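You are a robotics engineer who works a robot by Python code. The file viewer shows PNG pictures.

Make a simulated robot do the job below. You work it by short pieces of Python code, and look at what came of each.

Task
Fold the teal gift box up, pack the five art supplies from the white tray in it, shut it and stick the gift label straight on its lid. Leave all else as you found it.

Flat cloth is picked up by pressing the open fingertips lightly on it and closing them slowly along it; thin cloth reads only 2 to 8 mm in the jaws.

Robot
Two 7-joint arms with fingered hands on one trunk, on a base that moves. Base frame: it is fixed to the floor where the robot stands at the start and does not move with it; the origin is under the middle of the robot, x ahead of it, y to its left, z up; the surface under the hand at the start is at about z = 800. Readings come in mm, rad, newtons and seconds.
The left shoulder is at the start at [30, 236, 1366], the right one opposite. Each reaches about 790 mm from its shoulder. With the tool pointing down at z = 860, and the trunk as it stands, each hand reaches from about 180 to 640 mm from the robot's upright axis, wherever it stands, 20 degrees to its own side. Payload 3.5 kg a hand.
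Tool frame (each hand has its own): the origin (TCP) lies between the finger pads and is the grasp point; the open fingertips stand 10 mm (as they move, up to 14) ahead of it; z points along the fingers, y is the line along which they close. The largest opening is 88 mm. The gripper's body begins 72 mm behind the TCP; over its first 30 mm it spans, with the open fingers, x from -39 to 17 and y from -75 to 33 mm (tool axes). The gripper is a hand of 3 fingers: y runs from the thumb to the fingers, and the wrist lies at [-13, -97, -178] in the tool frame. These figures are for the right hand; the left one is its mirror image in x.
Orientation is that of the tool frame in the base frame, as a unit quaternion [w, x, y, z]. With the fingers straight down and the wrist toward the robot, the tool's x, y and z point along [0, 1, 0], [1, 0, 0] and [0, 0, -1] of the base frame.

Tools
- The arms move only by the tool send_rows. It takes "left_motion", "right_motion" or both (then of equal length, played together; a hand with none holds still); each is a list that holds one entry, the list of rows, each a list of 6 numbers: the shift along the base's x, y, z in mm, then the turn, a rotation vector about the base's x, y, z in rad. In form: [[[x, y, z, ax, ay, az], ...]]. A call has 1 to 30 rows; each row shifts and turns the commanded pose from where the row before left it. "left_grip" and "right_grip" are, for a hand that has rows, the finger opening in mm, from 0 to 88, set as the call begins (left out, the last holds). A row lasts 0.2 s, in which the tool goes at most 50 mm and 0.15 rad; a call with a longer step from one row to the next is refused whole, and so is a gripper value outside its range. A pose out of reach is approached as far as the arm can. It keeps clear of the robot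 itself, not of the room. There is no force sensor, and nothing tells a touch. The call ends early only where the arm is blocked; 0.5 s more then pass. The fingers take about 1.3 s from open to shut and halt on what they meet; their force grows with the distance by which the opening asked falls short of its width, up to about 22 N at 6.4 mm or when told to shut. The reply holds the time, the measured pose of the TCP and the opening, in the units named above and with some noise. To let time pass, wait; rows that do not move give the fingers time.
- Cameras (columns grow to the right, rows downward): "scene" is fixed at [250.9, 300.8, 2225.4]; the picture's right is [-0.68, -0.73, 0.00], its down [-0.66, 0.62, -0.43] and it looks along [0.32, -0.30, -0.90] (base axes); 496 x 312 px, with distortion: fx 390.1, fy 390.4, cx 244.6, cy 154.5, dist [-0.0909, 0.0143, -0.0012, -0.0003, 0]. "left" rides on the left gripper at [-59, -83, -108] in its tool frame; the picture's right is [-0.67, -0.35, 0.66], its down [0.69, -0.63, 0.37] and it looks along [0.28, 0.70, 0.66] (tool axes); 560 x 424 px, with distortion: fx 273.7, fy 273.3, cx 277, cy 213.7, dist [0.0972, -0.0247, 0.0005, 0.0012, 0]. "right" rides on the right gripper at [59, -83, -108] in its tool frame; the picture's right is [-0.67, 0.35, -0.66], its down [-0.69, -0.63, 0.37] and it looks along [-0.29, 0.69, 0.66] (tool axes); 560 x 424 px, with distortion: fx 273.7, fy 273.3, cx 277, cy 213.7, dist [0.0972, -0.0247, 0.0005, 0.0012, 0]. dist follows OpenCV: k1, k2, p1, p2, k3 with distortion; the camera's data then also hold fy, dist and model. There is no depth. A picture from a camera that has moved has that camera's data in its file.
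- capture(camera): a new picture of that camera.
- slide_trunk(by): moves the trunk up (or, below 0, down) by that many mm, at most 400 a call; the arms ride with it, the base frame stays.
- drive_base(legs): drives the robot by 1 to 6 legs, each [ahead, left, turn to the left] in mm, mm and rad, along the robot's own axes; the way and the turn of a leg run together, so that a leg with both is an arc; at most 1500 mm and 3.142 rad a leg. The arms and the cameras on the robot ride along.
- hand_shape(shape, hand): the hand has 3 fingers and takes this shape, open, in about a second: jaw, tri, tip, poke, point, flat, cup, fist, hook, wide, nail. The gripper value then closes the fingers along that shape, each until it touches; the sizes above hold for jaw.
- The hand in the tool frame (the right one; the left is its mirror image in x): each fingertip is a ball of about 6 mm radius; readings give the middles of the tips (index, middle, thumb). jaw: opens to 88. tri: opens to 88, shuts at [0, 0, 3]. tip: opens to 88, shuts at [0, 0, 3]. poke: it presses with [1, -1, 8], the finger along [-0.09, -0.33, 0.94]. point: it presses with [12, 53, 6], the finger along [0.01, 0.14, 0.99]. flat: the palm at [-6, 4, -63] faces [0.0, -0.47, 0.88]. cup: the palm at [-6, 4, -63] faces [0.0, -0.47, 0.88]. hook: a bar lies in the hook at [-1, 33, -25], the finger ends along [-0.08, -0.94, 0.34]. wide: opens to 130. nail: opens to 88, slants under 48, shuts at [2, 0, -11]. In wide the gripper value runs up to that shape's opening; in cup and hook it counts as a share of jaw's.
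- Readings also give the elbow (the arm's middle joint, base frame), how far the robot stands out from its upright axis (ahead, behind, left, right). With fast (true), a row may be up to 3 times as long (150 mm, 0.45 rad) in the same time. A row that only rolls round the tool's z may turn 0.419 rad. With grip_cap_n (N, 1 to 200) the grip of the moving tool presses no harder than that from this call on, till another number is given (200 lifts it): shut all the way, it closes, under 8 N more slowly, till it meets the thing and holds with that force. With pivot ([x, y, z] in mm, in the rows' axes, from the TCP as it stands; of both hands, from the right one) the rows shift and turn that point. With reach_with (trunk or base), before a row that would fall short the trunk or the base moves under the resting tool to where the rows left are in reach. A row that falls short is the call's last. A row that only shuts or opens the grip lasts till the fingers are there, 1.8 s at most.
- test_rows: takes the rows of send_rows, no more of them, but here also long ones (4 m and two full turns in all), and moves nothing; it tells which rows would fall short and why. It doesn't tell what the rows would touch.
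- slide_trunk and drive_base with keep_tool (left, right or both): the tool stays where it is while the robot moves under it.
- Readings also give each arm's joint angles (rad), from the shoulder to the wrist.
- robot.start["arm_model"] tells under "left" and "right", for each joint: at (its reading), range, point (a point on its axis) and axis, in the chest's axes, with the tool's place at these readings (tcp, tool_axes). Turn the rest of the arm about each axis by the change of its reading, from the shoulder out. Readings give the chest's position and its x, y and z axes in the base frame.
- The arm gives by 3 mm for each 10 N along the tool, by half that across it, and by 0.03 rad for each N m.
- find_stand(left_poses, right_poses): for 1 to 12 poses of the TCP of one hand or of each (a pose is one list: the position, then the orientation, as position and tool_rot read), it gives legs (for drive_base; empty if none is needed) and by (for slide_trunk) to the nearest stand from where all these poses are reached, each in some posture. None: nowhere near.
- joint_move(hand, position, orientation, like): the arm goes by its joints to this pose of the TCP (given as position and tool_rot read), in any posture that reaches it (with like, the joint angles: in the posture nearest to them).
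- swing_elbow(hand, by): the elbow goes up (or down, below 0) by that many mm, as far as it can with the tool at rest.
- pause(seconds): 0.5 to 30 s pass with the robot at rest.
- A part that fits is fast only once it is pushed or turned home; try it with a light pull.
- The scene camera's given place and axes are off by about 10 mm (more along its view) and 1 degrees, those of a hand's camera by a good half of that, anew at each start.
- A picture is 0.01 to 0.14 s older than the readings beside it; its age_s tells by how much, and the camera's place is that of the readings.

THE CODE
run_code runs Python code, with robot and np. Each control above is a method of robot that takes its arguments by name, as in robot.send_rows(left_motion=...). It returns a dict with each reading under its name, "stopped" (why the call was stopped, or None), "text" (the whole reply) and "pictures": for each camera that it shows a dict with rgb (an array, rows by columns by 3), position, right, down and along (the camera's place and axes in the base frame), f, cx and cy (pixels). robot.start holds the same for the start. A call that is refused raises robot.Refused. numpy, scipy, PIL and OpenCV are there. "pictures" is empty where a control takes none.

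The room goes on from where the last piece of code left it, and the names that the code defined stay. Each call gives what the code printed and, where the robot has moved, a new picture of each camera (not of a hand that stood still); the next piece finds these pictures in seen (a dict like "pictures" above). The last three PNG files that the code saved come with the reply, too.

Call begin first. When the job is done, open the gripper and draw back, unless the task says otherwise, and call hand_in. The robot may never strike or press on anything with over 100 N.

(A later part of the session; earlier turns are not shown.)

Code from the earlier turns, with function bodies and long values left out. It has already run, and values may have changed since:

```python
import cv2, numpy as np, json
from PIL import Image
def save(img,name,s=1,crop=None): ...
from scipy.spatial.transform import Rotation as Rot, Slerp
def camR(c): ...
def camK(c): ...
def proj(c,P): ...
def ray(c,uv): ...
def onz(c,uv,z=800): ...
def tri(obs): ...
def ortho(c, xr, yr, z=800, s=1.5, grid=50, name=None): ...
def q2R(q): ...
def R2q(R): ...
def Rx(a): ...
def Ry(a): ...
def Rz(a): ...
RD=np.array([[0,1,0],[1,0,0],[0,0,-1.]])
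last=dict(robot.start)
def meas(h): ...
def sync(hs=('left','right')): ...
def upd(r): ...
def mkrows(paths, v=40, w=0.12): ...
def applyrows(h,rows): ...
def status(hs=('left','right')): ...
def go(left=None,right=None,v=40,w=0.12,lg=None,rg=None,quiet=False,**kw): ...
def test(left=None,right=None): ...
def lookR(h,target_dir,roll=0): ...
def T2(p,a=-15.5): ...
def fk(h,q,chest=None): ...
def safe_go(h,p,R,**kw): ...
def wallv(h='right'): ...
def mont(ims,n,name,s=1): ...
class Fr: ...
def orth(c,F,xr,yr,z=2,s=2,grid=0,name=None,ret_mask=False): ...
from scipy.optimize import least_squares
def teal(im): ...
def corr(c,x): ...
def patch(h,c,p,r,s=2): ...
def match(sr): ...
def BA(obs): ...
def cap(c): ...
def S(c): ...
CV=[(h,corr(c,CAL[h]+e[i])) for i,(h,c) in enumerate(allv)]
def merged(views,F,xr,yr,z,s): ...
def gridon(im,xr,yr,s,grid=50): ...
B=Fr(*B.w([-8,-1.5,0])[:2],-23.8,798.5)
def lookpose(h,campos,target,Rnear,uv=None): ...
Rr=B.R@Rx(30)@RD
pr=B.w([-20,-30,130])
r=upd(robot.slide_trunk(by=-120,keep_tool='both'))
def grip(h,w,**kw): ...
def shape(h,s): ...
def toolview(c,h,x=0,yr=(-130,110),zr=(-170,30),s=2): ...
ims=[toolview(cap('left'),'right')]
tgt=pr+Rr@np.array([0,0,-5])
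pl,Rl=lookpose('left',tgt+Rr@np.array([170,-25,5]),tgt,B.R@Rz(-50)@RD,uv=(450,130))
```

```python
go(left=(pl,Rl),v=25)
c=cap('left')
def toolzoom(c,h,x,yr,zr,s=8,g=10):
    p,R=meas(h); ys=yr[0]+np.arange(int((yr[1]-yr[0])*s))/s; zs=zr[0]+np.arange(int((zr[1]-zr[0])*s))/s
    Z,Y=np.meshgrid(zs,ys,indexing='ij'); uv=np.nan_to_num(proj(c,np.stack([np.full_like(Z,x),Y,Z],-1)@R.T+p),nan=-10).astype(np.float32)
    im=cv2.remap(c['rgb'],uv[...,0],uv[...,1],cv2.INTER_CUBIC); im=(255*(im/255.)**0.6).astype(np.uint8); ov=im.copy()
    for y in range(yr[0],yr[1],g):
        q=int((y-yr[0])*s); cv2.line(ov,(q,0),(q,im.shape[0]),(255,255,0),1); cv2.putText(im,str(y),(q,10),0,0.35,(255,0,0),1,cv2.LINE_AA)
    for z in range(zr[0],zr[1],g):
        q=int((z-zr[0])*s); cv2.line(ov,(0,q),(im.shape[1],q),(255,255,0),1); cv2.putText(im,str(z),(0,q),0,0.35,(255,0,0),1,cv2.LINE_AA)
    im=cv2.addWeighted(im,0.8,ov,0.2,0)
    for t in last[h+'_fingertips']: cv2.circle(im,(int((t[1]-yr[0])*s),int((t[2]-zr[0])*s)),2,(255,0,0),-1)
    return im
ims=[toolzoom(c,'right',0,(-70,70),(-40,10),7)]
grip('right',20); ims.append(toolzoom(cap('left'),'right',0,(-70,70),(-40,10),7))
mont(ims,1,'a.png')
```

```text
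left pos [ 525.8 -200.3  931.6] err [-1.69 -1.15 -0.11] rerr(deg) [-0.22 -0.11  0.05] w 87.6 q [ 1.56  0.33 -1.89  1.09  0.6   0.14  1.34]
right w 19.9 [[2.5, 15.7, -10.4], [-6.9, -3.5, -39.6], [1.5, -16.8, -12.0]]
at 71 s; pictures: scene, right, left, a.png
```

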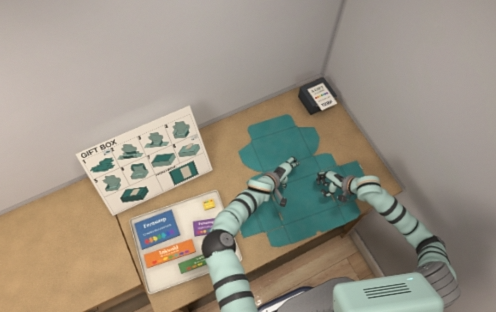

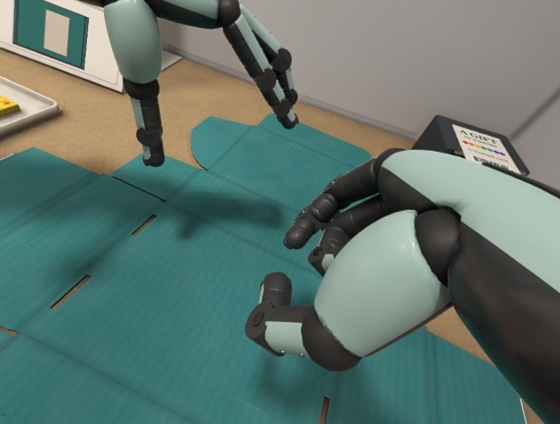

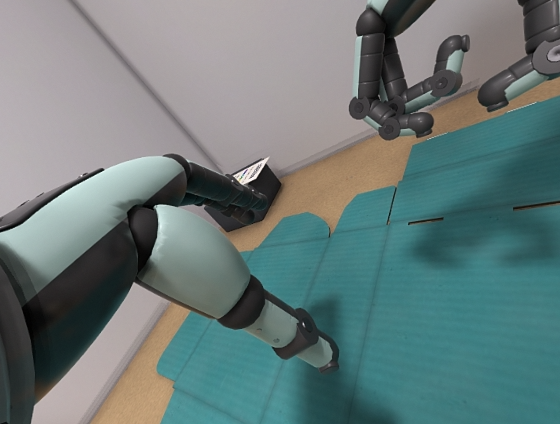

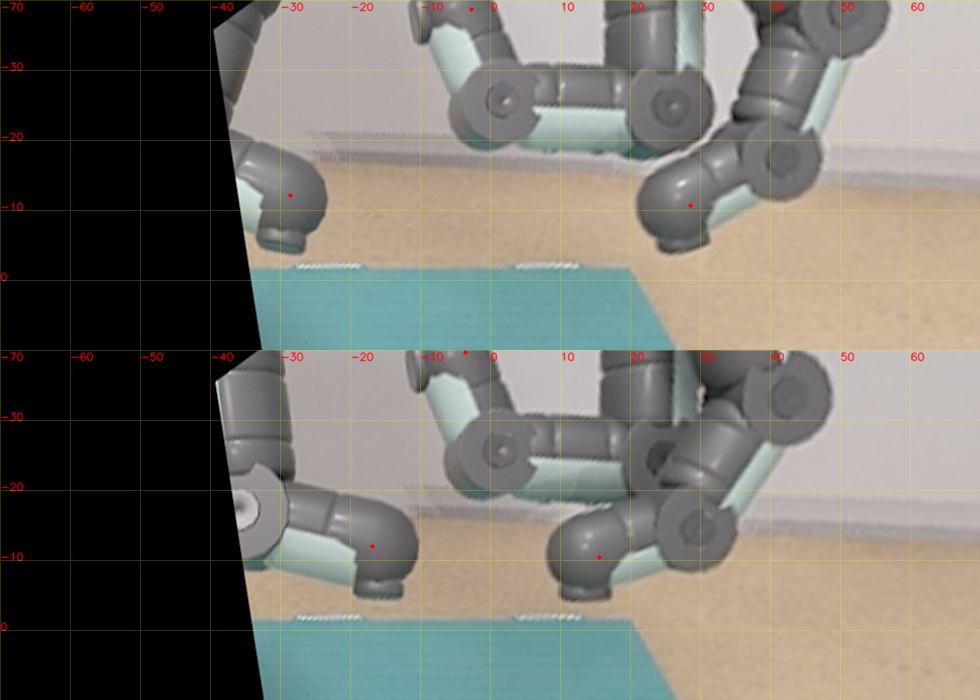

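```python
PAN={}
def addp(n,par,hp,ax,poly): PAN[n]=dict(par=par,hp=np.array([*hp,0.]),ax=np.array(ax,float),poly=np.array([[*p,0.] for p in poly]))
addp('base',None,(0,0),(1,0,0),[(-76.8,-116),(76.8,-116),(76.8,116),(-76.8,116)])
addp('F','base',(-76.8,0),(0,1,0),[(-76.8,-113.3),(-76.8,113.3),(-151.7,113.3),(-151.7,10.5),(-144.5,7.5),(-141.5,0),(-144.5,-7.5),(-151.7,-10.5),(-151.7,-113.3)])
addp('K','base',(76.8,0),(0,-1,0),[(76.8,-113.3),(76.8,113.3),(152.5,113.3),(152.5,-113.3)])
addp('D','K',(152.5,0),(0,-1,0),[(152.5,-105.3),(152.5,105.3),(301.5,105.3),(301.5,-105.3)])
addp('T','D',(301.5,0),(0,-1,0),[(301.5,-100),(301.5,100),(348,100),(359,97),(367,89),(370.5,78),(370.5,-78),(367,-89),(359,-97),(348,-100)])
for sd,g in (('L',1),('R',-1)):
    f=lambda L:[(x,g*y) for x,y in L]
    addp('F'+sd,'F',(0,g*113.3),(g,0,0),f([(-79.5,113.3),(-79.5,182),(-83,185.5),(-133,185.5),(-146,161),(-149.5,113.3)]))
    addp('K'+sd,'K',(0,g*113.3),(g,0,0),f([(79.5,113.3),(79.5,182),(83,185.5),(133.5,185.5),(146.5,161),(150,113.3)]))
    addp('W'+sd,'D',(0,g*105.3),(g,0,0),f([(154.5,105.3),(158,118),(167,134),(187,153),(217,171),(272,171),(294.5,105.3)]))
    addp('O'+sd,'base',(0,g*116),(g,0,0),f([(-77.5,116),(-77.5,192.3),(77.5,192.3),(77.5,116)]))
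    addp('S'+sd,'O'+sd,(0,g*192.3),(g,0,0),f([(-74,192.3),(-74,198.5),(74,198.5),(74,192.3)]))
    addp('I'+sd,'S'+sd,(0,g*198.5),(g,0,0),f([(-74,198.5),(-71,272),(-54,272),(-52,274.5),(-29,274.5),(-27,272),(27,272),(29,274.5),(52,274.5),(54,272),(71,272),(74,198.5)]))
ANG={k:0. for k in PAN}
def tfs(A):
    T={}
    for k,p in PAN.items():
        if p['par'] is None: T[k]=(np.eye(3),np.zeros(3)); continue
        R0,t0=T[p['par']]; R=Rot.from_rotvec(p['ax']*np.radians(A.get(k,0))).as_matrix()
        T[k]=(R0@R,R0@(p['hp']-R@p['hp'])+t0)
    return T
ZB=np.array([0,0,0.8])
def ppt(k,p,A=None,F=None):
    R,t=tfs(A or ANG)[k]; p=np.asarray(p,float); return (F or B).w(p@R.T+t+ZB)
def overlay(c,A=None,F=None,s=2,only=None,crop=None,gam=0.8):
    A=A or ANG;F=F or B; im=cv2.resize(c['rgb'],None,fx=s,fy=s,interpolation=cv2.INTER_CUBIC); im=(255*(im/255.)**gam).astype(np.uint8); T=tfs(A)
    for k,p in PAN.items():
        if only is not None and k not in only: continue
        R,t=T[k]; P=F.w(p['poly']@R.T+t+ZB)
        col={'F':(255,255,0),'K':(255,128,0),'O':(255,0,255),'I':(255,0,0),'S':(255,0,0)}.get(k[0],(255,255,255))
        for a,b in zip(P,np.roll(P,-1,0)):
            uv=proj(c,np.linspace(a,b,8)); 
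            if np.isnan(uv).any(): uv=uv[~np.isnan(uv).any(1)]
            if len(uv)>1: cv2.polylines(im,[(((uv+0.5)*s-0.5)*16).astype(np.int32)],False,col,1,cv2.LINE_AA,4)
    if crop is not None: im=im[int(crop[1]*s):int(crop[3]*s),int(crop[0]*s):int(crop[2]*s)]
    return im
mont([overlay(CV[7][1],s=1.3),overlay(cap('scene'),s=3,crop=(200,80,420,262))],2,'a.png')
# withdraw the left hand, bring both hands to a neutral pose
go(left=(B.w([-20,170,170]),B.R@Rz(-30)@RD))
r=upd(robot.swing_elbow(hand='left',by=-200)); print(r['stopped'],r['left_elbow']); status()
```

```text
left pos [502.1 -52.5 968.4] err [-1.38 -0.72 -0.1 ] rerr(deg) [-0.11 -0.04  0.05] w 87.6 q [ 1.87  0.63 -2.03  1.82  1.02 -0.67  1.69]
None [457.7, 322.9, 1134.6]
left pos [501.7 -52.  968.4] err [-1.78 -0.22 -0.1 ] rerr(deg) [ 0.11  0.04 -0.09] w 87.6 q [ 1.13  0.64 -1.11  1.83  1.18 -1.39  1.22]
right pos [ 421.1 -235.2  929.7] err [-1.67 -0.43  1.2 ] rerr(deg) [ 0.22 -0.09  0.29] w 20.1 q [ 0.24  0.64 -0.21  2.01  1.1  -1.35  1.15]
at 74 s; pictures: scene, left, a.png
```

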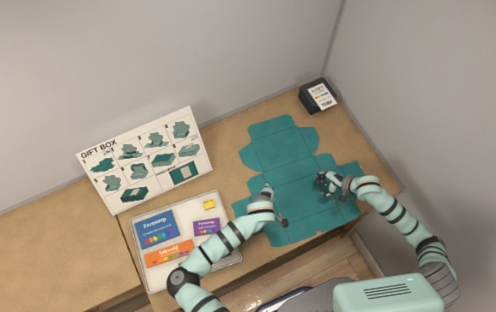

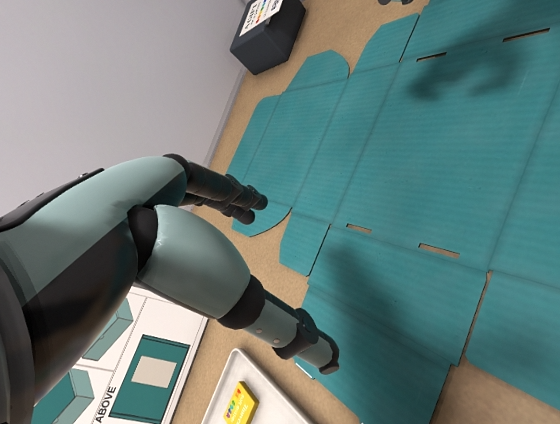

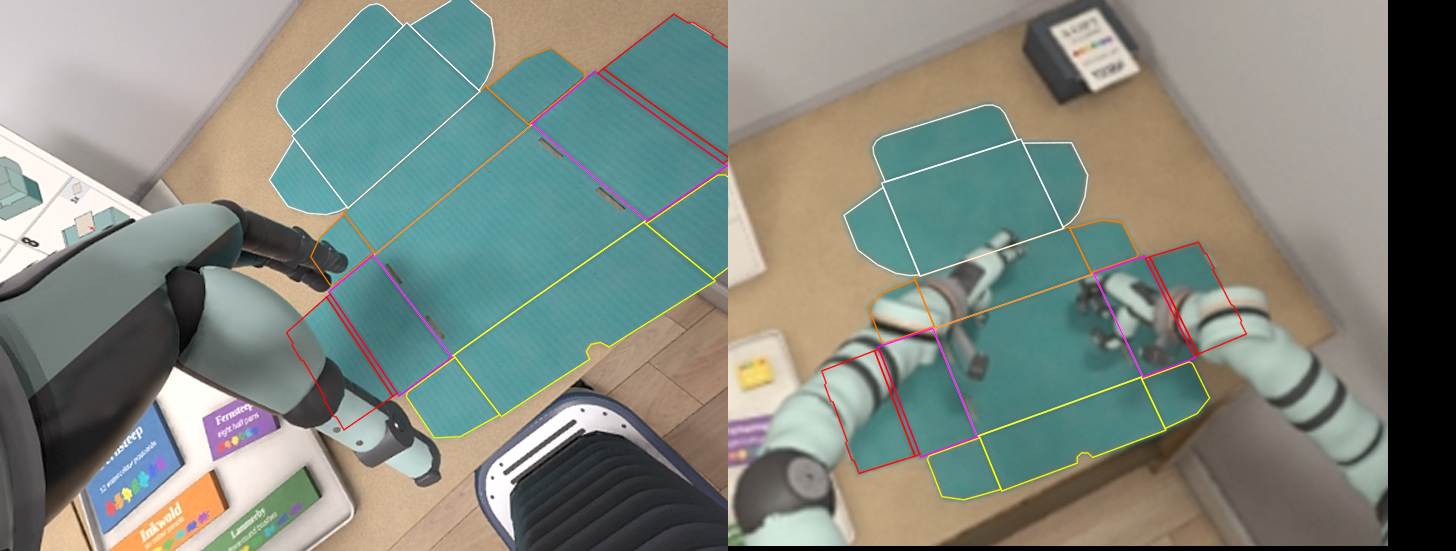

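```python
grip('right',88); shape('right','jaw'); grip('right',70)
Rr=B.R@RD
go(right=(B.w([0,-30,40]),Rr)); go(right=(B.w([0,-30,16]),Rr),v=10)
def tips(h,F=None):
    p,R=meas(h); return (F or B).l(np.array(last[h+'_fingertips'])@R.T+p)
for z in np.arange(14,6.9,-1):
    go(right=(B.w([0,-30,z]),Rr),quiet=True); print(z,B.l(meas('right')[0]),tips('right')[:,2],last['right_fingertips'])
```

```text
right w 84.5 [[-0.3, 48.6, 1.7], [-6.9, -3.5, -39.6], [0.1, -50.2, 1.6]]
right jaw None 85.2 [[5.1, 45.9, 3.1], [-8.9, 44.7, 3.6], [0.1, -50.2, 1.6]]
right w 73.9 [[5.0, 39.9, 5.1], [-8.5, 40.8, 4.4], [-0.1, -42.0, 2.7]]
right pos [ 439.8 -243.3  841.7] err [-1.27 -0.45  3.2 ] rerr(deg) [ 0.16 -0.03 -0.03] w 70.1 q [ 0.38  0.5  -0.48  1.8   0.64 -1.56  1.2 ]
right pos [ 440.2 -242.5  816.3] err [-0.87  0.35  1.8 ] rerr(deg) [ 0.32 -0.07 -0.03] w 70.1 q [ 0.36  0.49 -0.52  1.74  0.58 -1.46  1.18]
14.0 [ -1.36 -31.31  15.3 ] [10.89 12.75 12.62] [[5.0, 41.6, 4.4], [-9.3, 41.1, 2.5], [-0.1, -42.0, 2.7]]
13.0 [ -1.28 -30.73  14.4 ] [ 9.98 11.8  11.75] [[5.0, 41.6, 4.4], [-9.3, 41.1, 2.5], [-0.1, -42.0, 2.7]]
12.0 [ -1.32 -30.64  14.1 ] [ 9.74 11.58 11.38] [[5.0, 41.6, 4.4], [-9.3, 41.1, 2.5], [-0.1, -42.0, 2.7]]
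11.0 [ -2.27 -30.73  14.2 ] [ 9.83 11.63 11.5 ] [[5.0, 41.6, 4.4], [-9.3, 41.1, 2.5], [-0.1, -42.0, 2.7]]
10.0 [ -2.67 -30.8   14.  ] [ 9.88 11.1  11.05] [[5.0, 41.6, 4.4], [-8.7, 41.2, 3.1], [-0.1, -42.0, 2.7]]
9.0 [ -2.33 -31.09  14.1 ] [10.04 11.38 11.08] [[5.0, 41.6, 4.4], [-9.1, 41.0, 3.0], [-0.1, -42.0, 2.7]]
8.0 [ -2.38 -31.22  14.1 ] [10.23 11.56 10.89] [[5.0, 41.6, 4.4], [-9.1, 41.0, 3.0], [-0.1, -42.0, 2.7]]
7.0 [ -1.79 -31.07  14.2 ] [10.39 11.74 10.92] [[5.0, 41.6, 4.4], [-9.1, 41.0, 3.0], [-0.1, -42.0, 2.7]]
at 85 s; pictures: scene, right
```

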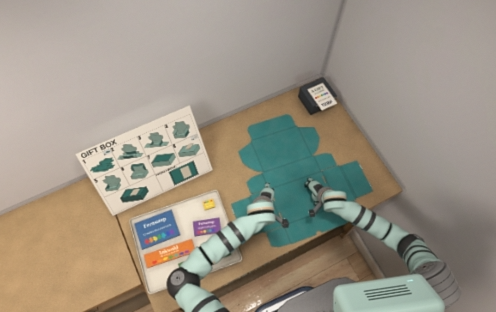

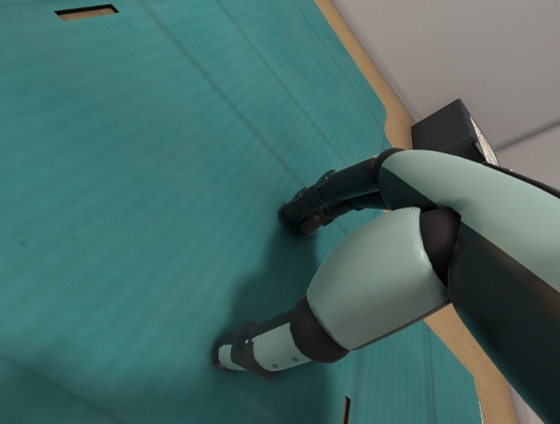

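```python
go(right=(B.w([0,-30,11]),Rr),quiet=True)
TF=Fr(0,0,-17.8,800)
def T2(p): return TF.l(p)[:2]
print('edge',TF.l(B.w([-152,-98,0])),TF.l(B.w([-170,72,0])),'centre',TF.l(B.o))
c0=TF.l(B.o); B2=Fr(*TF.w([c0[0]-55,c0[1],0])[:2],-17.8,798.5)
go(right=(B2.w([0,-30,11]),B2.R@RD),v=6,w=0.02)
go(right=(B2.w([0,-30,60]),B2.R@RD),v=15)
B=Fr(B2.o[0],B2.o[1],B2.a,800)
go(left=(B.w([-20,170,170]),B.R@Rz(-30)@RD))
mont([overlay(cap('left'),s=1.3),overlay(cap('scene'),s=3,crop=(200,80,420,262))],2,'a.png')
```

```text
edge [ 335.92 -148.13   -1.5 ] [335.79  22.82  -1.5 ] centre [497.33 -66.55  -1.5 ]
right pos [ 390.2 -229.5  812.8] err [-1.44 -2.35  3.3 ] rerr(deg) [ 0.08 -0.51  0.07] w 69.9 q [ 0.22  0.58 -0.53  1.92  0.57 -1.42  1.11]
right pos [ 389.1 -227.7  859.9] err [-2.54 -0.55  1.4 ] rerr(deg) [ 0.2  -0.28 -0.02] w 69.9 q [ 0.26  0.6  -0.48  2.04  0.72 -1.61  1.18]
left pos [433.5 -31.1 968.8] err [-0.24 -0.49 -1.2 ] rerr(deg) [-0.21 -0.08 -0.26] w 87.6 q [ 1.1   0.64 -1.16  2.1   1.13 -1.67  1.63]
at 90 s; pictures: scene, right, left, a.png
```

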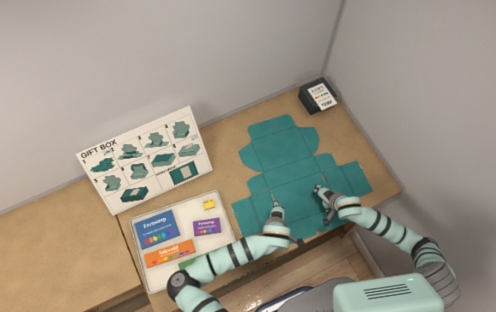

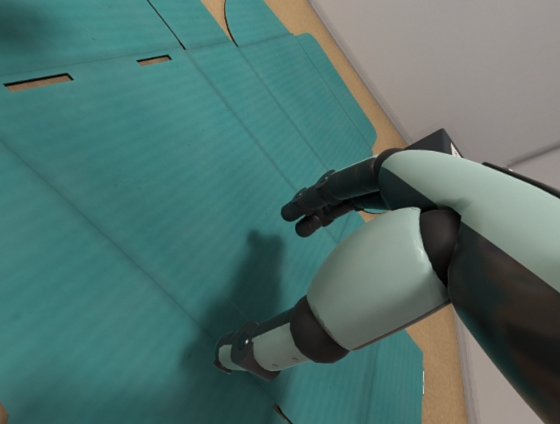

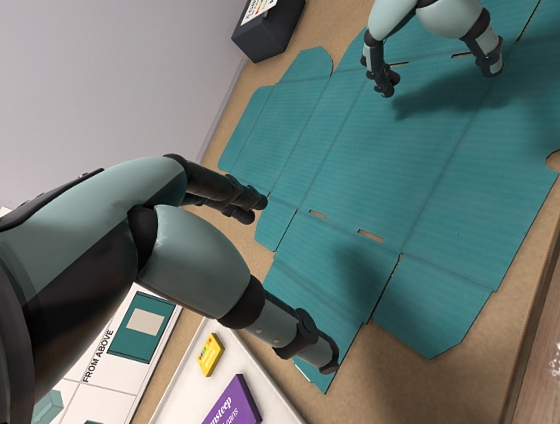

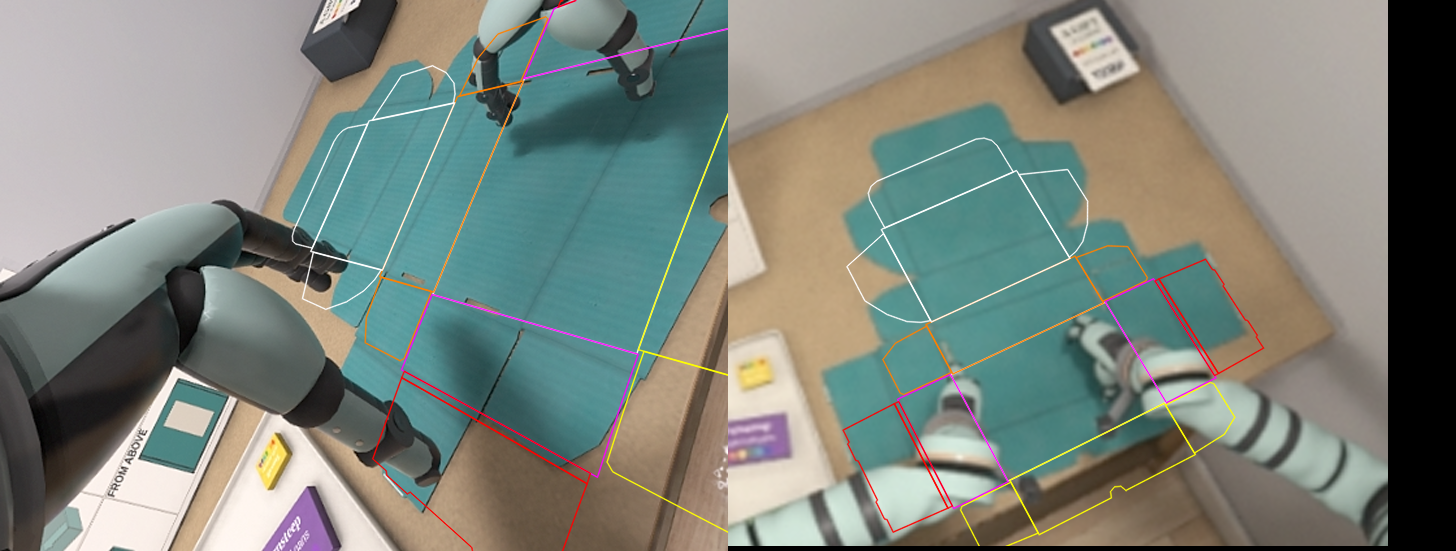

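```python
B=Fr(453.18,-215.4,-23.8,799)
cl=cap('left');cr=cap('right')
a=gridon(orth(cl,B,(-160,160),(-140,290),0.7,2),(-160,160),(-140,290),2)
Image.fromarray(a).save('a.png')
```

```text
at 90 s; pictures: a.png
```

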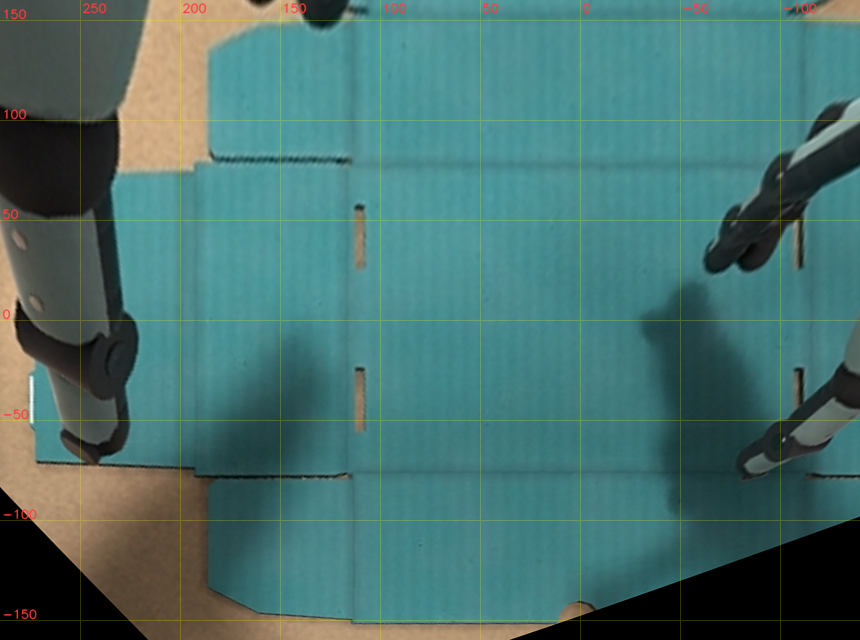

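```python
go(right=(B.w([-40,-130,100]),B.R@Rz(25)@RD),left=(B.w([-40,130,100]),B.R@Rz(-25)@RD))
grip('right',88); shape('right','point'); shape('left','point')
def tipT(h,i=0): return np.array(last[h+'_fingertips'][i],float)
def at(h,pB,RB,off=None,F=None):
    # pose that puts tool point off at pB (box frame), orientation RB given in box frame
    F=F or B; off=tipT(h) if off is None else np.array(off,float); R=F.R@RB
    return (F.w(pB)-R@off,R)
RL=Rz(-25)@Ry(-12)@RD; RR=Rz(25)@Ry(-12)@RD
oL,oR=tipT('left'),tipT('right')
go(left=at('left',[0,80,30],RL,oL),right=at('right',[0,-80,30],RR,oR))
for z in [14,11,9,8,7,6,5,4]:
    go(left=at('left',[0,80,z],RL,oL),right=at('right',[0,-80,z],RR,oR),v=8,quiet=True); print(z,tips('left')[0],tips('right')[0],tipT('left'),tipT('right'))
```

```text
left pos [467.7 -80.7 898.1] err [-1.34 -0.39 -0.9 ] rerr(deg) [ 0.07  0.15 -0.24] w 87.6 q [ 1.05  0.47 -1.22  1.73  0.94 -1.4   1.4 ]
right pos [ 361.8 -320.5  901.4] err [-2.32 -2.3   2.4 ] rerr(deg) [ 0.25 -0.24  0.26] w 69.9 q [ 0.22  0.98 -0.31  2.    1.18 -1.25  0.61]
right w 87.9 [[4.4, 49.0, 1.7], [-9.3, 50.2, 4.4], [0.3, -50.3, 0.2]]
right point None 0.0 [[11.1, 51.0, 2.4], [-7.6, -6.5, -46.3], [16.0, 28.3, -22.5]]
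left point None 0.2 [[-12.3, 51.5, 1.4], [8.6, -5.3, -45.3], [-16.0, 28.1, -21.6]]
left pos [457.9 -96.4 818.8] err [-3.45 -0.42 -0.86] rerr(deg) [0.21 0.05 0.02] w 0.2 q [ 0.84  0.38 -1.29  1.59  0.38 -1.11  1.45]
right pos [ 371.2 -302.5  821.9] err [-1.29 -1.99  0.68] rerr(deg) [-0.06  0.07  0.18] w 0.0 q [ 0.06  0.78 -0.34  1.87  0.82 -0.82  0.36]
14 [-2.28 83.34 12.36] [ -2.12 -82.39  14.66] [-10.4  49.1   1.4] [10.9 49.2  2.5]
11 [-2.08 81.14 10.28] [ -0.59 -80.95  13.51] [-11.   50.6   2. ] [10.9 49.2  2.5]
9 [ 0.39 78.59  8.65] [ -1.99 -82.22  10.71] [-12.2  53.    0.5] [10.9 49.2  2.5]
8 [ 0.64 79.03  8.34] [ -2.13 -82.39   9.71] [-12.2  53.    0.5] [10.9 49.2  2.5]
7 [-0.24 80.81  9.07] [ -1.13 -81.82   9.86] [-10.9  53.1  -0.3] [11.1 50.   1.9]
6 [-0.89 78.83  8.54] [  0.37 -81.65  12.07] [-12.5  52.6  -0.8] [11.4 52.7 -0.5]
5 [ 0.   78.62  8.61] [ -0.41 -80.92  11.01] [-12.2  53.9  -1. ] [12.  51.9 -0.1]
4 [ 0.29 78.72  5.47] [ -1.77 -81.73   8.65] [-11.9  54.3   0.9] [10.7 51.8 -0.1]
at 102 s; pictures: scene, right, left
```

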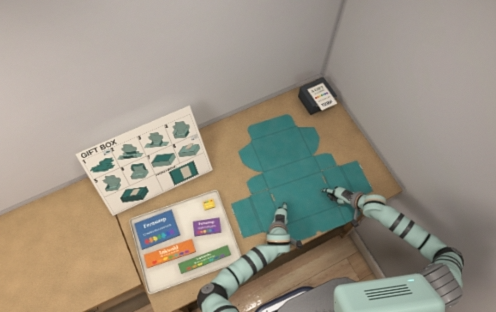

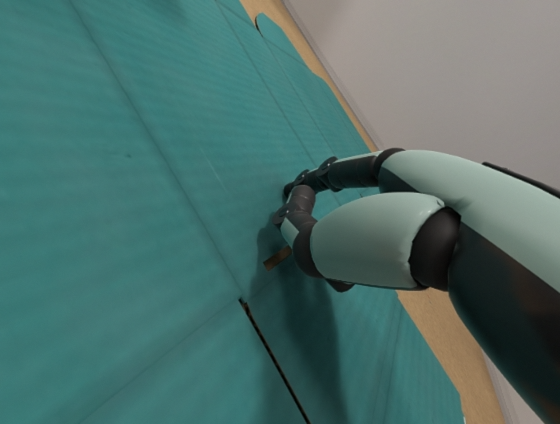

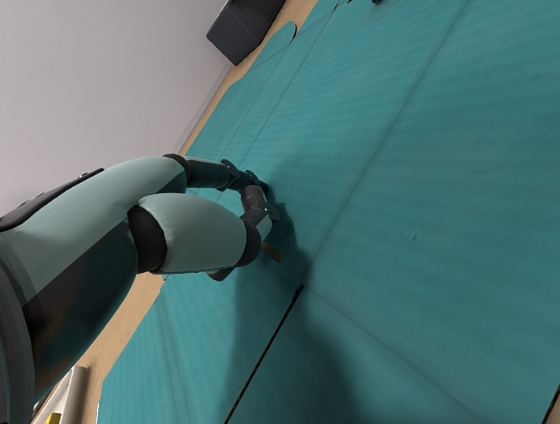

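```python
go(left=at('left',[0,80,2],RL,oL),right=at('right',[0,-80,2],RR,oR),v=8); print(tips('left')[0],tips('right')[0])
go(left=at('left',[0,80,2],RL,oL,B2),right=at('right',[0,-80,2],RR,oR,B2),v=5,w=0.02)
print(tips('left',B2)[0],tips('right',B2)[0])
mont([overlay(cap('left'),F=B2,s=1.3),overlay(cap('scene'),F=B2,s=3,crop=(200,80,420,262))],2,'a.png')
```

```text
left pos [459.7 -96.6 794.7] err [-1.65 -0.62  3.04] rerr(deg) [-0.61 -0.39 -0.07] w 0.0 q [ 0.82  0.36 -1.32  1.51  0.28 -1.02  1.47]
right pos [ 368.8 -302.1  795.5] err [-3.69 -1.59  2.28] rerr(deg) [-0.05 -0.09  0.02] w 0.0 q [ 0.06  0.74 -0.37  1.78  0.79 -0.73  0.3 ]
[ 0.65 78.94  8.66] [  0.5  -81.85   7.54]
left pos [396.2 -79.5 794.2] err [-0.25 -0.54  3.04] rerr(deg) [-0.61 -0.67 -0.11] w 0.0 q [ 0.65  0.31 -1.3   1.69  0.19 -1.32  1.61]
right pos [ 327.1 -292.7  795.8] err [-2.36 -1.04  3.08] rerr(deg) [ 0.22 -0.35  0.24] w 80.6 q [-0.04  0.89 -0.41  1.87  0.88 -0.6   0.18]
[ 0.15 79.31  7.57] [ -0.3  -79.31   8.06]
at 106 s; pictures: scene, right, left, a.png
```

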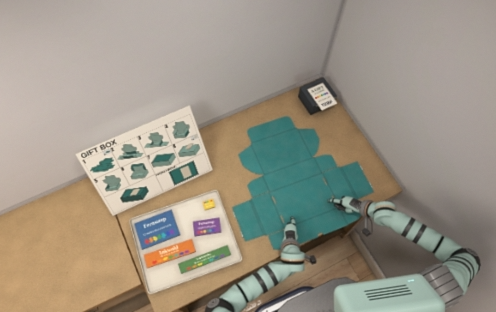

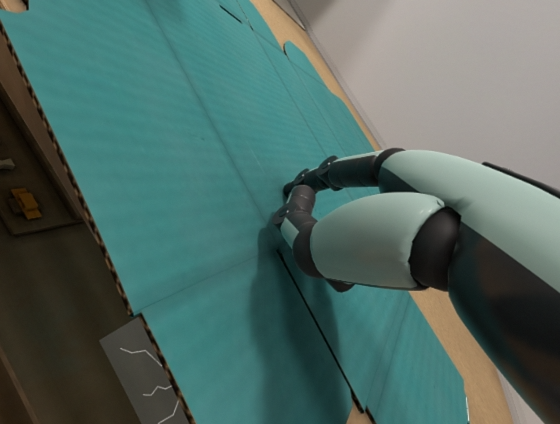

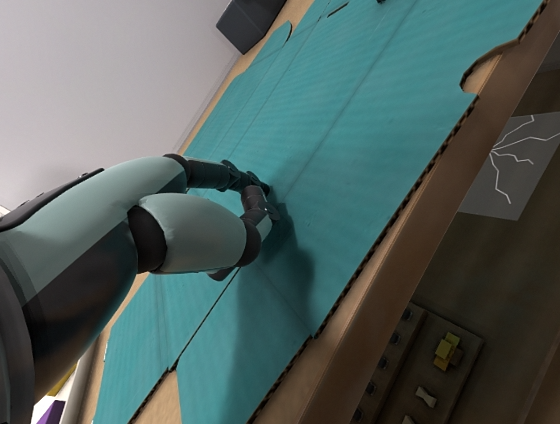

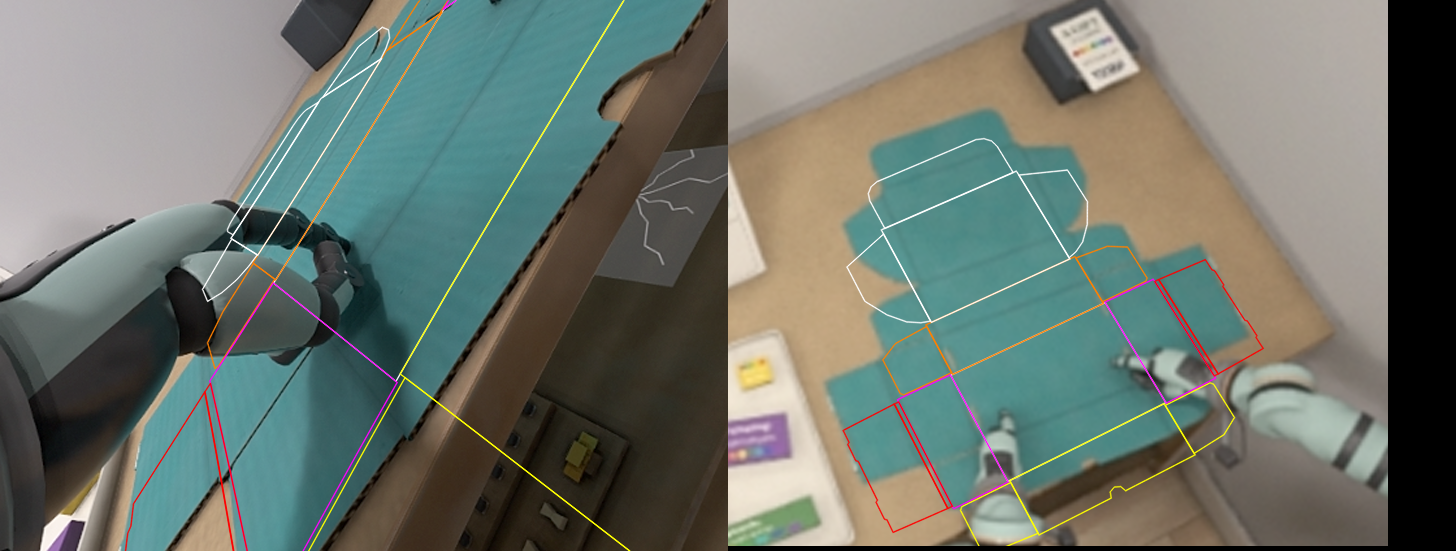

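```python
from matplotlib.path import Path as MP
```

```text
Traceback (most recent call last):
  File "code24", line 2, in <module>
    from matplotlib.path import Path as MP
ModuleNotFoundError: No module named 'matplotlib'
at 106 s; pictures: none, as the robot has not moved
```

```python
from scipy.ndimage import map_coordinates
def inpoly(P,poly):
    x,y=P[:,0],P[:,1]; ins=np.zeros(len(P),bool)
    for a,b in zip(poly,np.roll(poly,-1,0)):
        if a[1]!=b[1]: ins^=((a[1]>y)!=(b[1]>y))&(x<(b[0]-a[0])*(y-a[1])/(b[1]-a[1])+a[0])
    return ins
ES=[]  # edge samples: panel, point, tangent, kind
for k,p in PAN.items():
    for a,b in zip(p['poly'],np.roll(p['poly'],-1,0)):
        L=np.linalg.norm(b-a)
        if L<8: continue
        t=(b-a)/L; mid=(a+b)/2; nrm=np.array([t[1],-t[0],0])
        if inpoly((mid+nrm*0.5)[None],p['poly'])[0]: nrm=-nrm
        nb=[j for j,q in PAN.items() if j!=k and inpoly((mid+nrm*0.5)[None],q['poly'])[0]]
        gap=[j for j,q in PAN.items() if j!=k and inpoly((mid+nrm*3)[None],q['poly'])[0]]
        if nb and PAN[k]['par']!=nb[0]: continue
        n=max(1,int(L/8))
        for i in range(n): ES.append((k,a+(b-a)*(i+0.5)/n,t,1 if nb else 0))
for gx in(1,-1):
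    for gy in(1,-1):
        for x in (29,36,44,52):
            for y in (107.2,112.2): ES.append(('base',np.array([gx*x,gy*y,0]),np.array([1.,0,0]),2))
EK=np.array([e[0] for e in ES]);EP=np.array([e[1] for e in ES]);ET=np.array([e[2] for e in ES]);EC=np.array([e[3] for e in ES])
def epts(A,F):
    T=tfs(A); P=np.zeros_like(EP); D=np.zeros_like(EP)
    for k in PAN:
        m=EK==k; R,t=T[k]; P[m]=EP[m]@R.T+t; D[m]=ET[m]@R.T
    return F.w(P+ZB),D@F.R.T
def visible(c,P,A,F):
    T=tfs(A); o=F.l(c['position'])-ZB; Q=F.l(P)-ZB; vis=np.ones(len(P),bool)
    for k,p in PAN.items():
        R,t=T[k]; ol=(o-t)@R; Ql=(Q-t)@R; dz=Ql[:,2]-ol[2]; s=-ol[2]/np.where(abs(dz)<1e-9,1e-9,dz)
        H=ol+(Ql-ol)*s[:,None]; dist=np.linalg.norm(Ql-ol,axis=1)
        vis&=~((s>0)&((1-s)*dist>4)&inpoly(H,p['poly']))
    return vis
def isboard(rgb):
    f=cv2.GaussianBlur(rgb,(0,0),0.7).astype(np.float32)+2; return (f[...,1]-f[...,0])/(f[...,1]+f[...,0])
def fit(cams,free,A=None,F=None,pose=True,rngs=(14,8,4,3),prior=8,verbose=True):
    A=dict(A or ANG); F=F or B; x=np.r_[F.o[0],F.o[1],F.a,[A[k] for k in free]]; x0=x.copy(); z0=F.o[2]
    def unp(x):
        a=dict(A); a.update(zip(free,x[3:])); return a,Fr(x[0],x[1],x[2],z0)
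    G=[]
    for c in cams:
        tl=isboard(c['rgb']); lg=np.log(cv2.GaussianBlur(c['rgb'],(0,0),0.7).astype(np.float32)[...,1]+8); G.append((tl,lg))
    for rg in rngs:
        a,Fx=unp(x); P,D=epts(a,Fx); obs=[]
        for c,(tl,lg) in zip(cams,G):
            r=max(2,rg*0.4) if c.get('name')=='scene' else rg
            uv=proj(c,P); t=proj(c,P+D)-uv; H,W=tl.shape
            ok=visible(c,P,a,Fx)&~np.isnan(uv).any(1)&~np.isnan(t).any(1); uv=np.nan_to_num(uv); t=np.nan_to_num(t,nan=1)
            ok&=(uv[:,0]>3)&(uv[:,0]<W-4)&(uv[:,1]>3)&(uv[:,1]<H-4)
            t/=np.linalg.norm(t,axis=1,keepdims=True)+1e-9; n=np.c_[t[:,1],-t[:,0]]; ss=np.arange(-r-2,r+2.01,0.5); idx=np.where(ok)[0]
            if not len(idx): continue
            def samp(img):
                out=0
                for dt in (-2,0,2):
                    q=uv[idx,None]+n[idx,None]*ss[None,:,None]+t[idx,None]*dt; out=out+map_coordinates(img,[q[...,1],q[...,0]],order=1,mode='nearest')
                return out/3
            st,sl=samp(tl),samp(lg)
            gt=abs(np.gradient(np.clip(st,-0.05,0.25),axis=1)); gl=abs(np.gradient(sl,axis=1))
            mx=np.maximum(np.roll(st,5,1),np.roll(st,-5,1)); mn=np.minimum(np.roll(st,5,1),np.roll(st,-5,1))
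            sc=(gt*2+np.minimum(gl,0.06))*(mx>0.17)
            ridge=np.clip((np.roll(sl,4,1)+np.roll(sl,-4,1))/2-sl,0,0.1)*(mn>0.17)*0.6
            flat=np.array([EC[i]==1 and abs(a[EK[i]])<15 for i in idx]); sc=np.where(flat[:,None],ridge,sc)
            sc=sc*np.exp(-0.5*(ss/(r*0.9))**2)*(abs(ss)<=r); j=sc.argmax(1); q=sc.max(1); g=q>0.012
            obs.append((c,idx[g],uv[idx[g]]+n[idx[g]]*ss[j[g]][:,None],n[idx[g]],np.minimum(q[g]/0.05,1)*(0.7 if c.get('name')=='scene' else 1)))
        def f(x):
            a,Fx=unp(x); P,_=epts(a,Fx)
            out=[np.nan_to_num(((proj(c,P[i])-u)*n).sum(1)*w) for c,i,u,n,w in obs]
            return np.concatenate(out+[(x[:3]-x0[:3])*(0.02 if pose else 50),(x[3:]-x0[3:])/prior*0.3])
        sol=least_squares(f,x,loss='cauchy',f_scale=max(0.7,rg/4),x_scale=1.0,max_nfev=12); x=sol.x
    a,Fx=unp(x)
    if verbose:
        res=sol.fun[:-len(x)]; ks=np.concatenate([EK[o[1]] for o in obs])
        print('pose',Fx.o[:2],round(Fx.a,2),' '.join(f"{k}={a[k]:.1f}({int((abs(res[ks==k])<1).sum())}/{int((ks==k).sum())})" for k in free),'inl',int((abs(res)<1).sum()),len(res))
    return a,Fx
go(left=at('left',[0,80,60],RL,oL,B2),right=at('right',[0,-80,60],RR,oR,B2),v=15,quiet=True)
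go(left=(B2.w([0,130,130]),B2.R@Rz(-25)@RD),right=(B2.w([0,-130,130]),B2.R@Rz(25)@RD))
print(wallv())
cl,cr,cs=cap('left'),cap('right'),cap('scene')
Bg=Fr(*B.w([-8,0,0])[:2],-22.5,799)
_,Bg=fit([cs],[],F=Bg,rngs=(20,14,8)); _,B=fit([cl,cr,cs],[],F=Bg)
def show(cams=None,A=None,F=None,name='a.png',s=1.25):
    cams=cams or [cap('left'),cap('right'),cap('scene')]
    mont([overlay(c,A,F,s=s) if c['name']!='scene' else overlay(c,A,F,s=s*2.3,crop=(185,75,425,259)) for c in cams],2,name)
show([cl,cr])
```

```text
STOPPED stopped in row 3 (right hand): the arm was blocked; the commanded pose is now the measured one
t: 108.5
left_position: [432.0, -75.4, 916.5]
left_tool_rot: [0.015, 0.917, 0.398, 0.006]
left_gripper_width: 80.5
left_shape: point
left_fingertips: [[-12.3, 53.1, 0.1], [8.1, -6.0, -47.8], [-15.5, 26.5, -22.0]]
left_joint angles: [0.813, 0.332, -0.995, 1.88, 0.845, -1.766, 1.477]
left_elbow: [386.6, 284.2, 1026.1]
right_position: [352.0, -318.6, 917.8]
right_tool_rot: [0.01, 0.66, 0.751, 0.015]
right_gripper_width: 0.0
right_shape: point
right_fingertips: [[10.3, 51.8, 0.7], [-7.3, -6.1, -47.5], [14.5, 25.6, -21.4]]
right_joint angles: [0.232, 1.134, -0.365, 2.033, 1.276, -1.089, 0.499]
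righ
left pos [432.  -75.4 916.5] err [ -8.55  -0.59 -12.  ] rerr(deg) [-1.3  -1.32 -0.28] w 80.5 q [ 0.81  0.33 -0.99  1.88  0.84 -1.77  1.48]
right pos [ 352.  -318.6  917.8] err [ -9.07   3.76 -10.7 ] rerr(deg) [ 0.53 -2.    0.18] w 0.0 q [ 0.23  1.13 -0.36  2.03  1.28 -1.09  0.5 ]
[-391, -360, -250, -235]
pose [ 443.59 -210.79] -22.62  inl 485 496
pose [ 445.06 -213.35] -22.79  inl 1167 1256
at 108 s; pictures: scene, right, left, a.png
```

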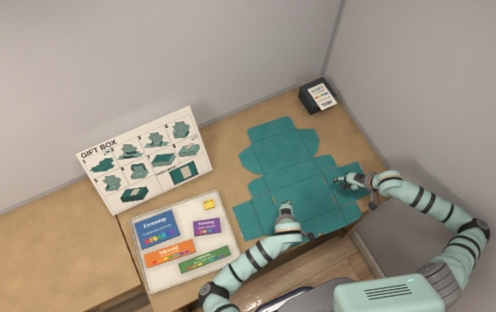

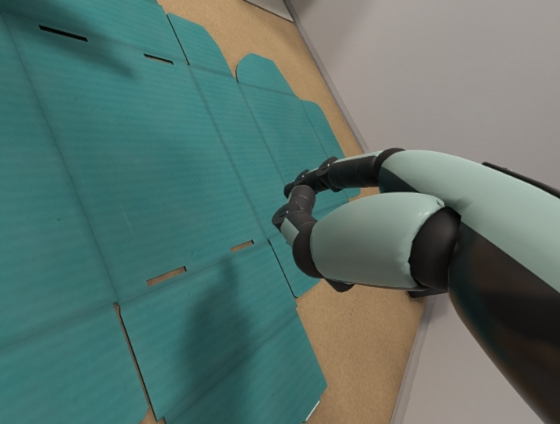

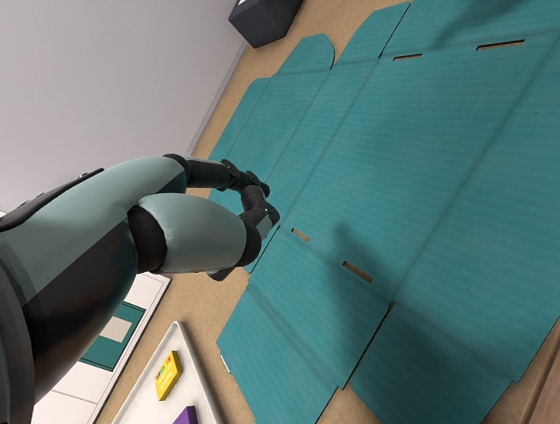

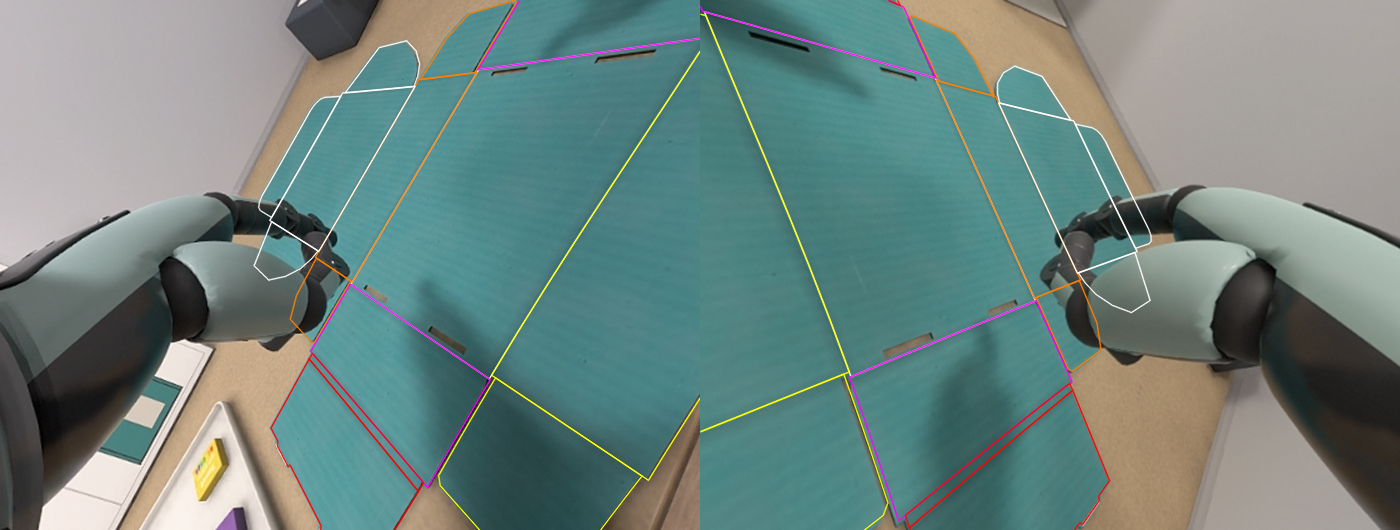

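```python
r=upd(robot.swing_elbow(hand='right',by=-70)); print(r['stopped'],r['right_elbow'],wallv())
go(left=(B.w([0,130,150]),B.R@Rz(-25)@RD),right=(B.w([0,-110,150]),B.R@Rz(15)@RD))
print(TF.l([*last['robot x, y, heading'][:2],0]))
r=upd(robot.drive_base(legs=[[-8,48,0],[0,0,-0.17]],keep_tool='both')); print(r['stopped'],r['robot x, y, heading'],r['stands out']); status(); print(wallv())
print(TF.l([*last['robot x, y, heading'][:2],0]))
```

```text
None [-30.3, -353.7, 1028.3] [-345, -327, -251, -236]
left pos [496.1 -93.1 948.2] err [ 0.69  0.4  -0.8 ] rerr(deg) [ 0.15 -0.07  0.24] w 80.5 q [ 0.96  0.35 -0.9   1.68  1.01 -1.64  1.23]
right pos [ 404.4 -314.8  948.7] err [ 1.95 -0.04 -0.3 ] rerr(deg) [-0.26 -0.23 -0.07] w 0.0 q [ 0.37  0.77 -0.2   2.    1.18 -1.66  0.85]
[  13.7   114.68 -800.  ]
None [55.8, 154.5, -0.521] [588.0, 260.0, 362.0, 482.0]
left pos [495.9 -92.8 948.5] err [ 0.49  0.7  -0.5 ] rerr(deg) [0.07 0.15 0.1 ] w 80.5 q [ 0.94  0.41 -0.87  1.71  1.   -1.71  1.37]
right pos [ 403.9 -314.6  948.3] err [ 1.45  0.16 -0.7 ] rerr(deg) [-0.1  -0.24 -0.24] w 0.0 q [ 0.56  0.68 -0.29  1.75  1.21 -1.58  0.62]
[-272, -263, -204, -199]
[   5.9   164.16 -800.  ]
at 114 s; pictures: scene, right, left
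```

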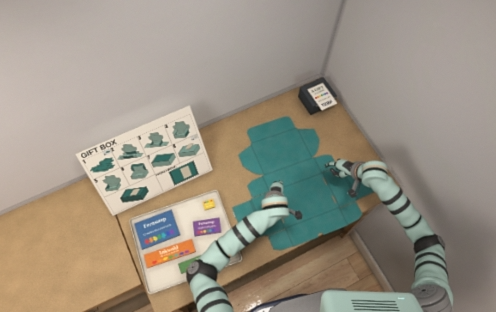

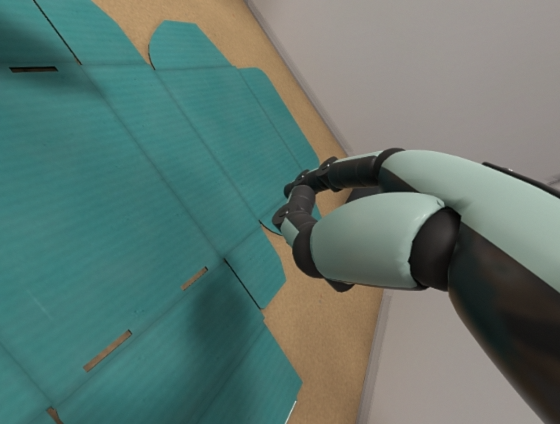

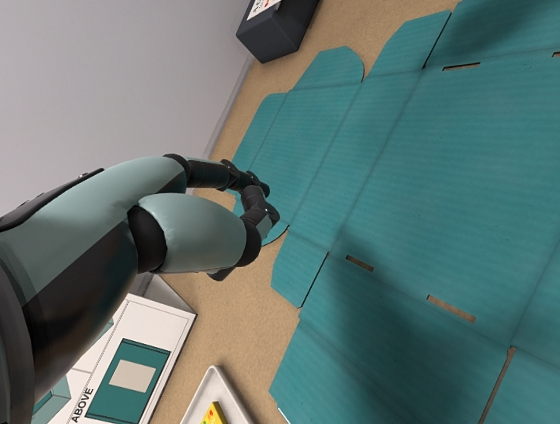

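```python
cl,cr,cs=cap('left'),cap('right'),cap('scene')
_,B=fit([cl,cr,cs],[])
print([TF.l(B.w([-151.7,y,0])) for y in (0,-60,-90,-113)])
shape('right','nail'); grip('right',88); grip('right',44)
oT=tipT('right',2); oL=np.array([-12,52.5,0.5])
RL=Rz(-55)@Ry(5)@RD
RR=Rz(5)@Ry(-25)@RD
for h,p in (('left',at('left',[-10,20,6],RL,oL)),('right',at('right',[-165,-98,-8],RR,oT))): print(test(**{h:p})['text'][:300])
go(left=at('left',[-10,20,40],RL,oL),right=at('right',[-175,-98,60],RR,oT))
go(left=at('left',[-10,20,4],RL,oL),v=10)
go(right=at('right',[-172,-98,-7],RR,oT),v=15); print(tips('right'),wallv())
```

```text
pose [ 445.66 -211.32] -22.51  inl 1112 1148
[array([337.74, -52.51,  -1.  ]), array([ 332.82, -112.31,   -1.  ]), array([ 330.35, -142.21,   -1.  ]), array([ 328.47, -165.13,   -1.  ])]
right nail None 81.5 [[1.0, 49.4, 1.7], [-8.5, -3.9, -40.5], [1.2, -45.8, 3.0]]
right w 85.1 [[1.2, 47.7, 3.3], [-7.7, -3.1, -39.4], [-0.5, -50.4, 1.4]]
right w 43.2 [[-0.2, 26.6, -10.6], [-7.8, -2.0, -39.5], [-0.2, -29.4, -10.7]]
every row is in reach
left fingertips at the last pose, as now bent (base frame): [[445.0, -189.0, 806.0], [453.0, -131.0, 859.0], [437.0, -165.0, 831.0]]
every row is in reach
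right fingertips at the last pose, as now bent (base frame): [[306.0, -254.0, 815.0], [266.0, -249.0, 828.0], [258.0, -238.0, 791.0]]
left pos [ 444.9 -133.9  844.2] err [0.4  1.5  0.13] rerr(deg) [-0.04  0.01  0.38] w 80.5 q [ 0.94  0.27 -1.03  1.35  1.05 -1.22  0.65]
right pos [ 279.  -243.8  861.4] err [ 2.74  0.25 -0.33] rerr(deg) [-0.03 -0.62 -0.06] w 44.4 q [-0.25  0.5  -0.23  2.17  0.35 -0.76  0.49]
left pos [ 444.2 -133.1  811. ] err [-0.3   2.3   2.93] rerr(deg) [-0.38 -0.03  0.38] w 80.5 q [ 0.9   0.23 -1.05  1.26  0.99 -1.1   0.58]
right pos [ 281.3 -244.   794.2] err [ 2.27  1.19 -0.53] rerr(deg) [-0.18 -0.62 -0.18] w 44.4 q [-0.24  0.45 -0.27  1.94  0.23 -0.5   0.4 ]
[[-119.12  -90.51   17.95]
 [-158.7  -101.38   28.75]
 [-171.14  -95.29   -6.57]] [-181, -180, -158, -158]
at 122 s; pictures: scene, right, left
```

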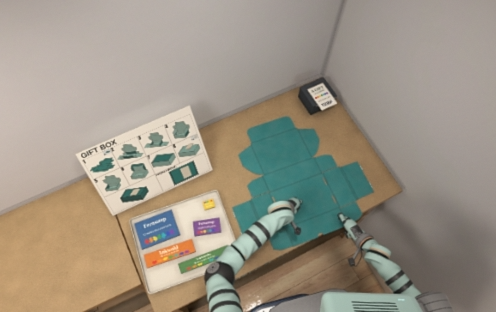

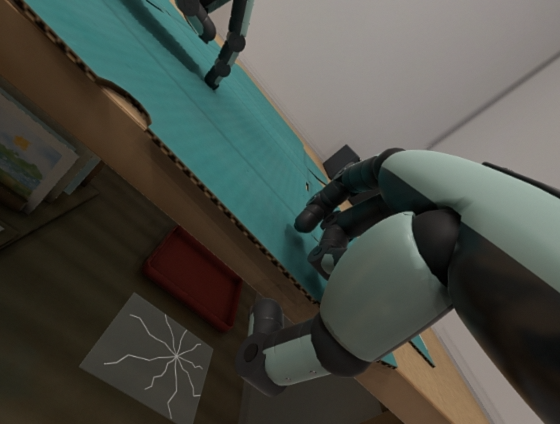

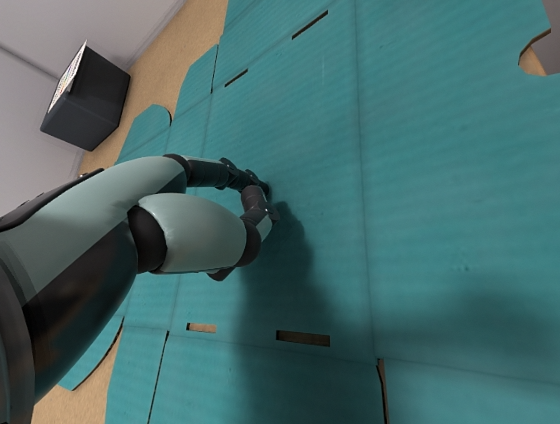

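```python
go(right=[at('right',p,RR,oT) for p in ([-153,-102,-7],[-152.5,-102,2],[-151,-102,9],[-145,-102,14])],v=4); print(tips('right'))
cl,cr,cs=cap('left'),cap('right'),cap('scene')
A=dict(ANG,F=16); A,_=fit([cl,cr,cs],['F','FL','FR'],A)
show([cl,cr],A)
```

```text
right pos [ 304.4 -258.9  813.4] err [ 1.95  0.33 -2.33] rerr(deg) [ 0.03 -0.47 -0.22] w 43.6 q [-0.16  0.47 -0.26  1.94  0.29 -0.59  0.43]
[[ -91.99  -95.5    37.08]
 [-131.53 -106.37   48.01]
 [-142.79 -100.88   12.23]]
pose [ 447.73 -213.94] -21.52 F=12.5(105/114) FL=-1.6(36/38) FR=-1.2(30/35) inl 968 1061
at 125 s; pictures: scene, right, left, a.png
```

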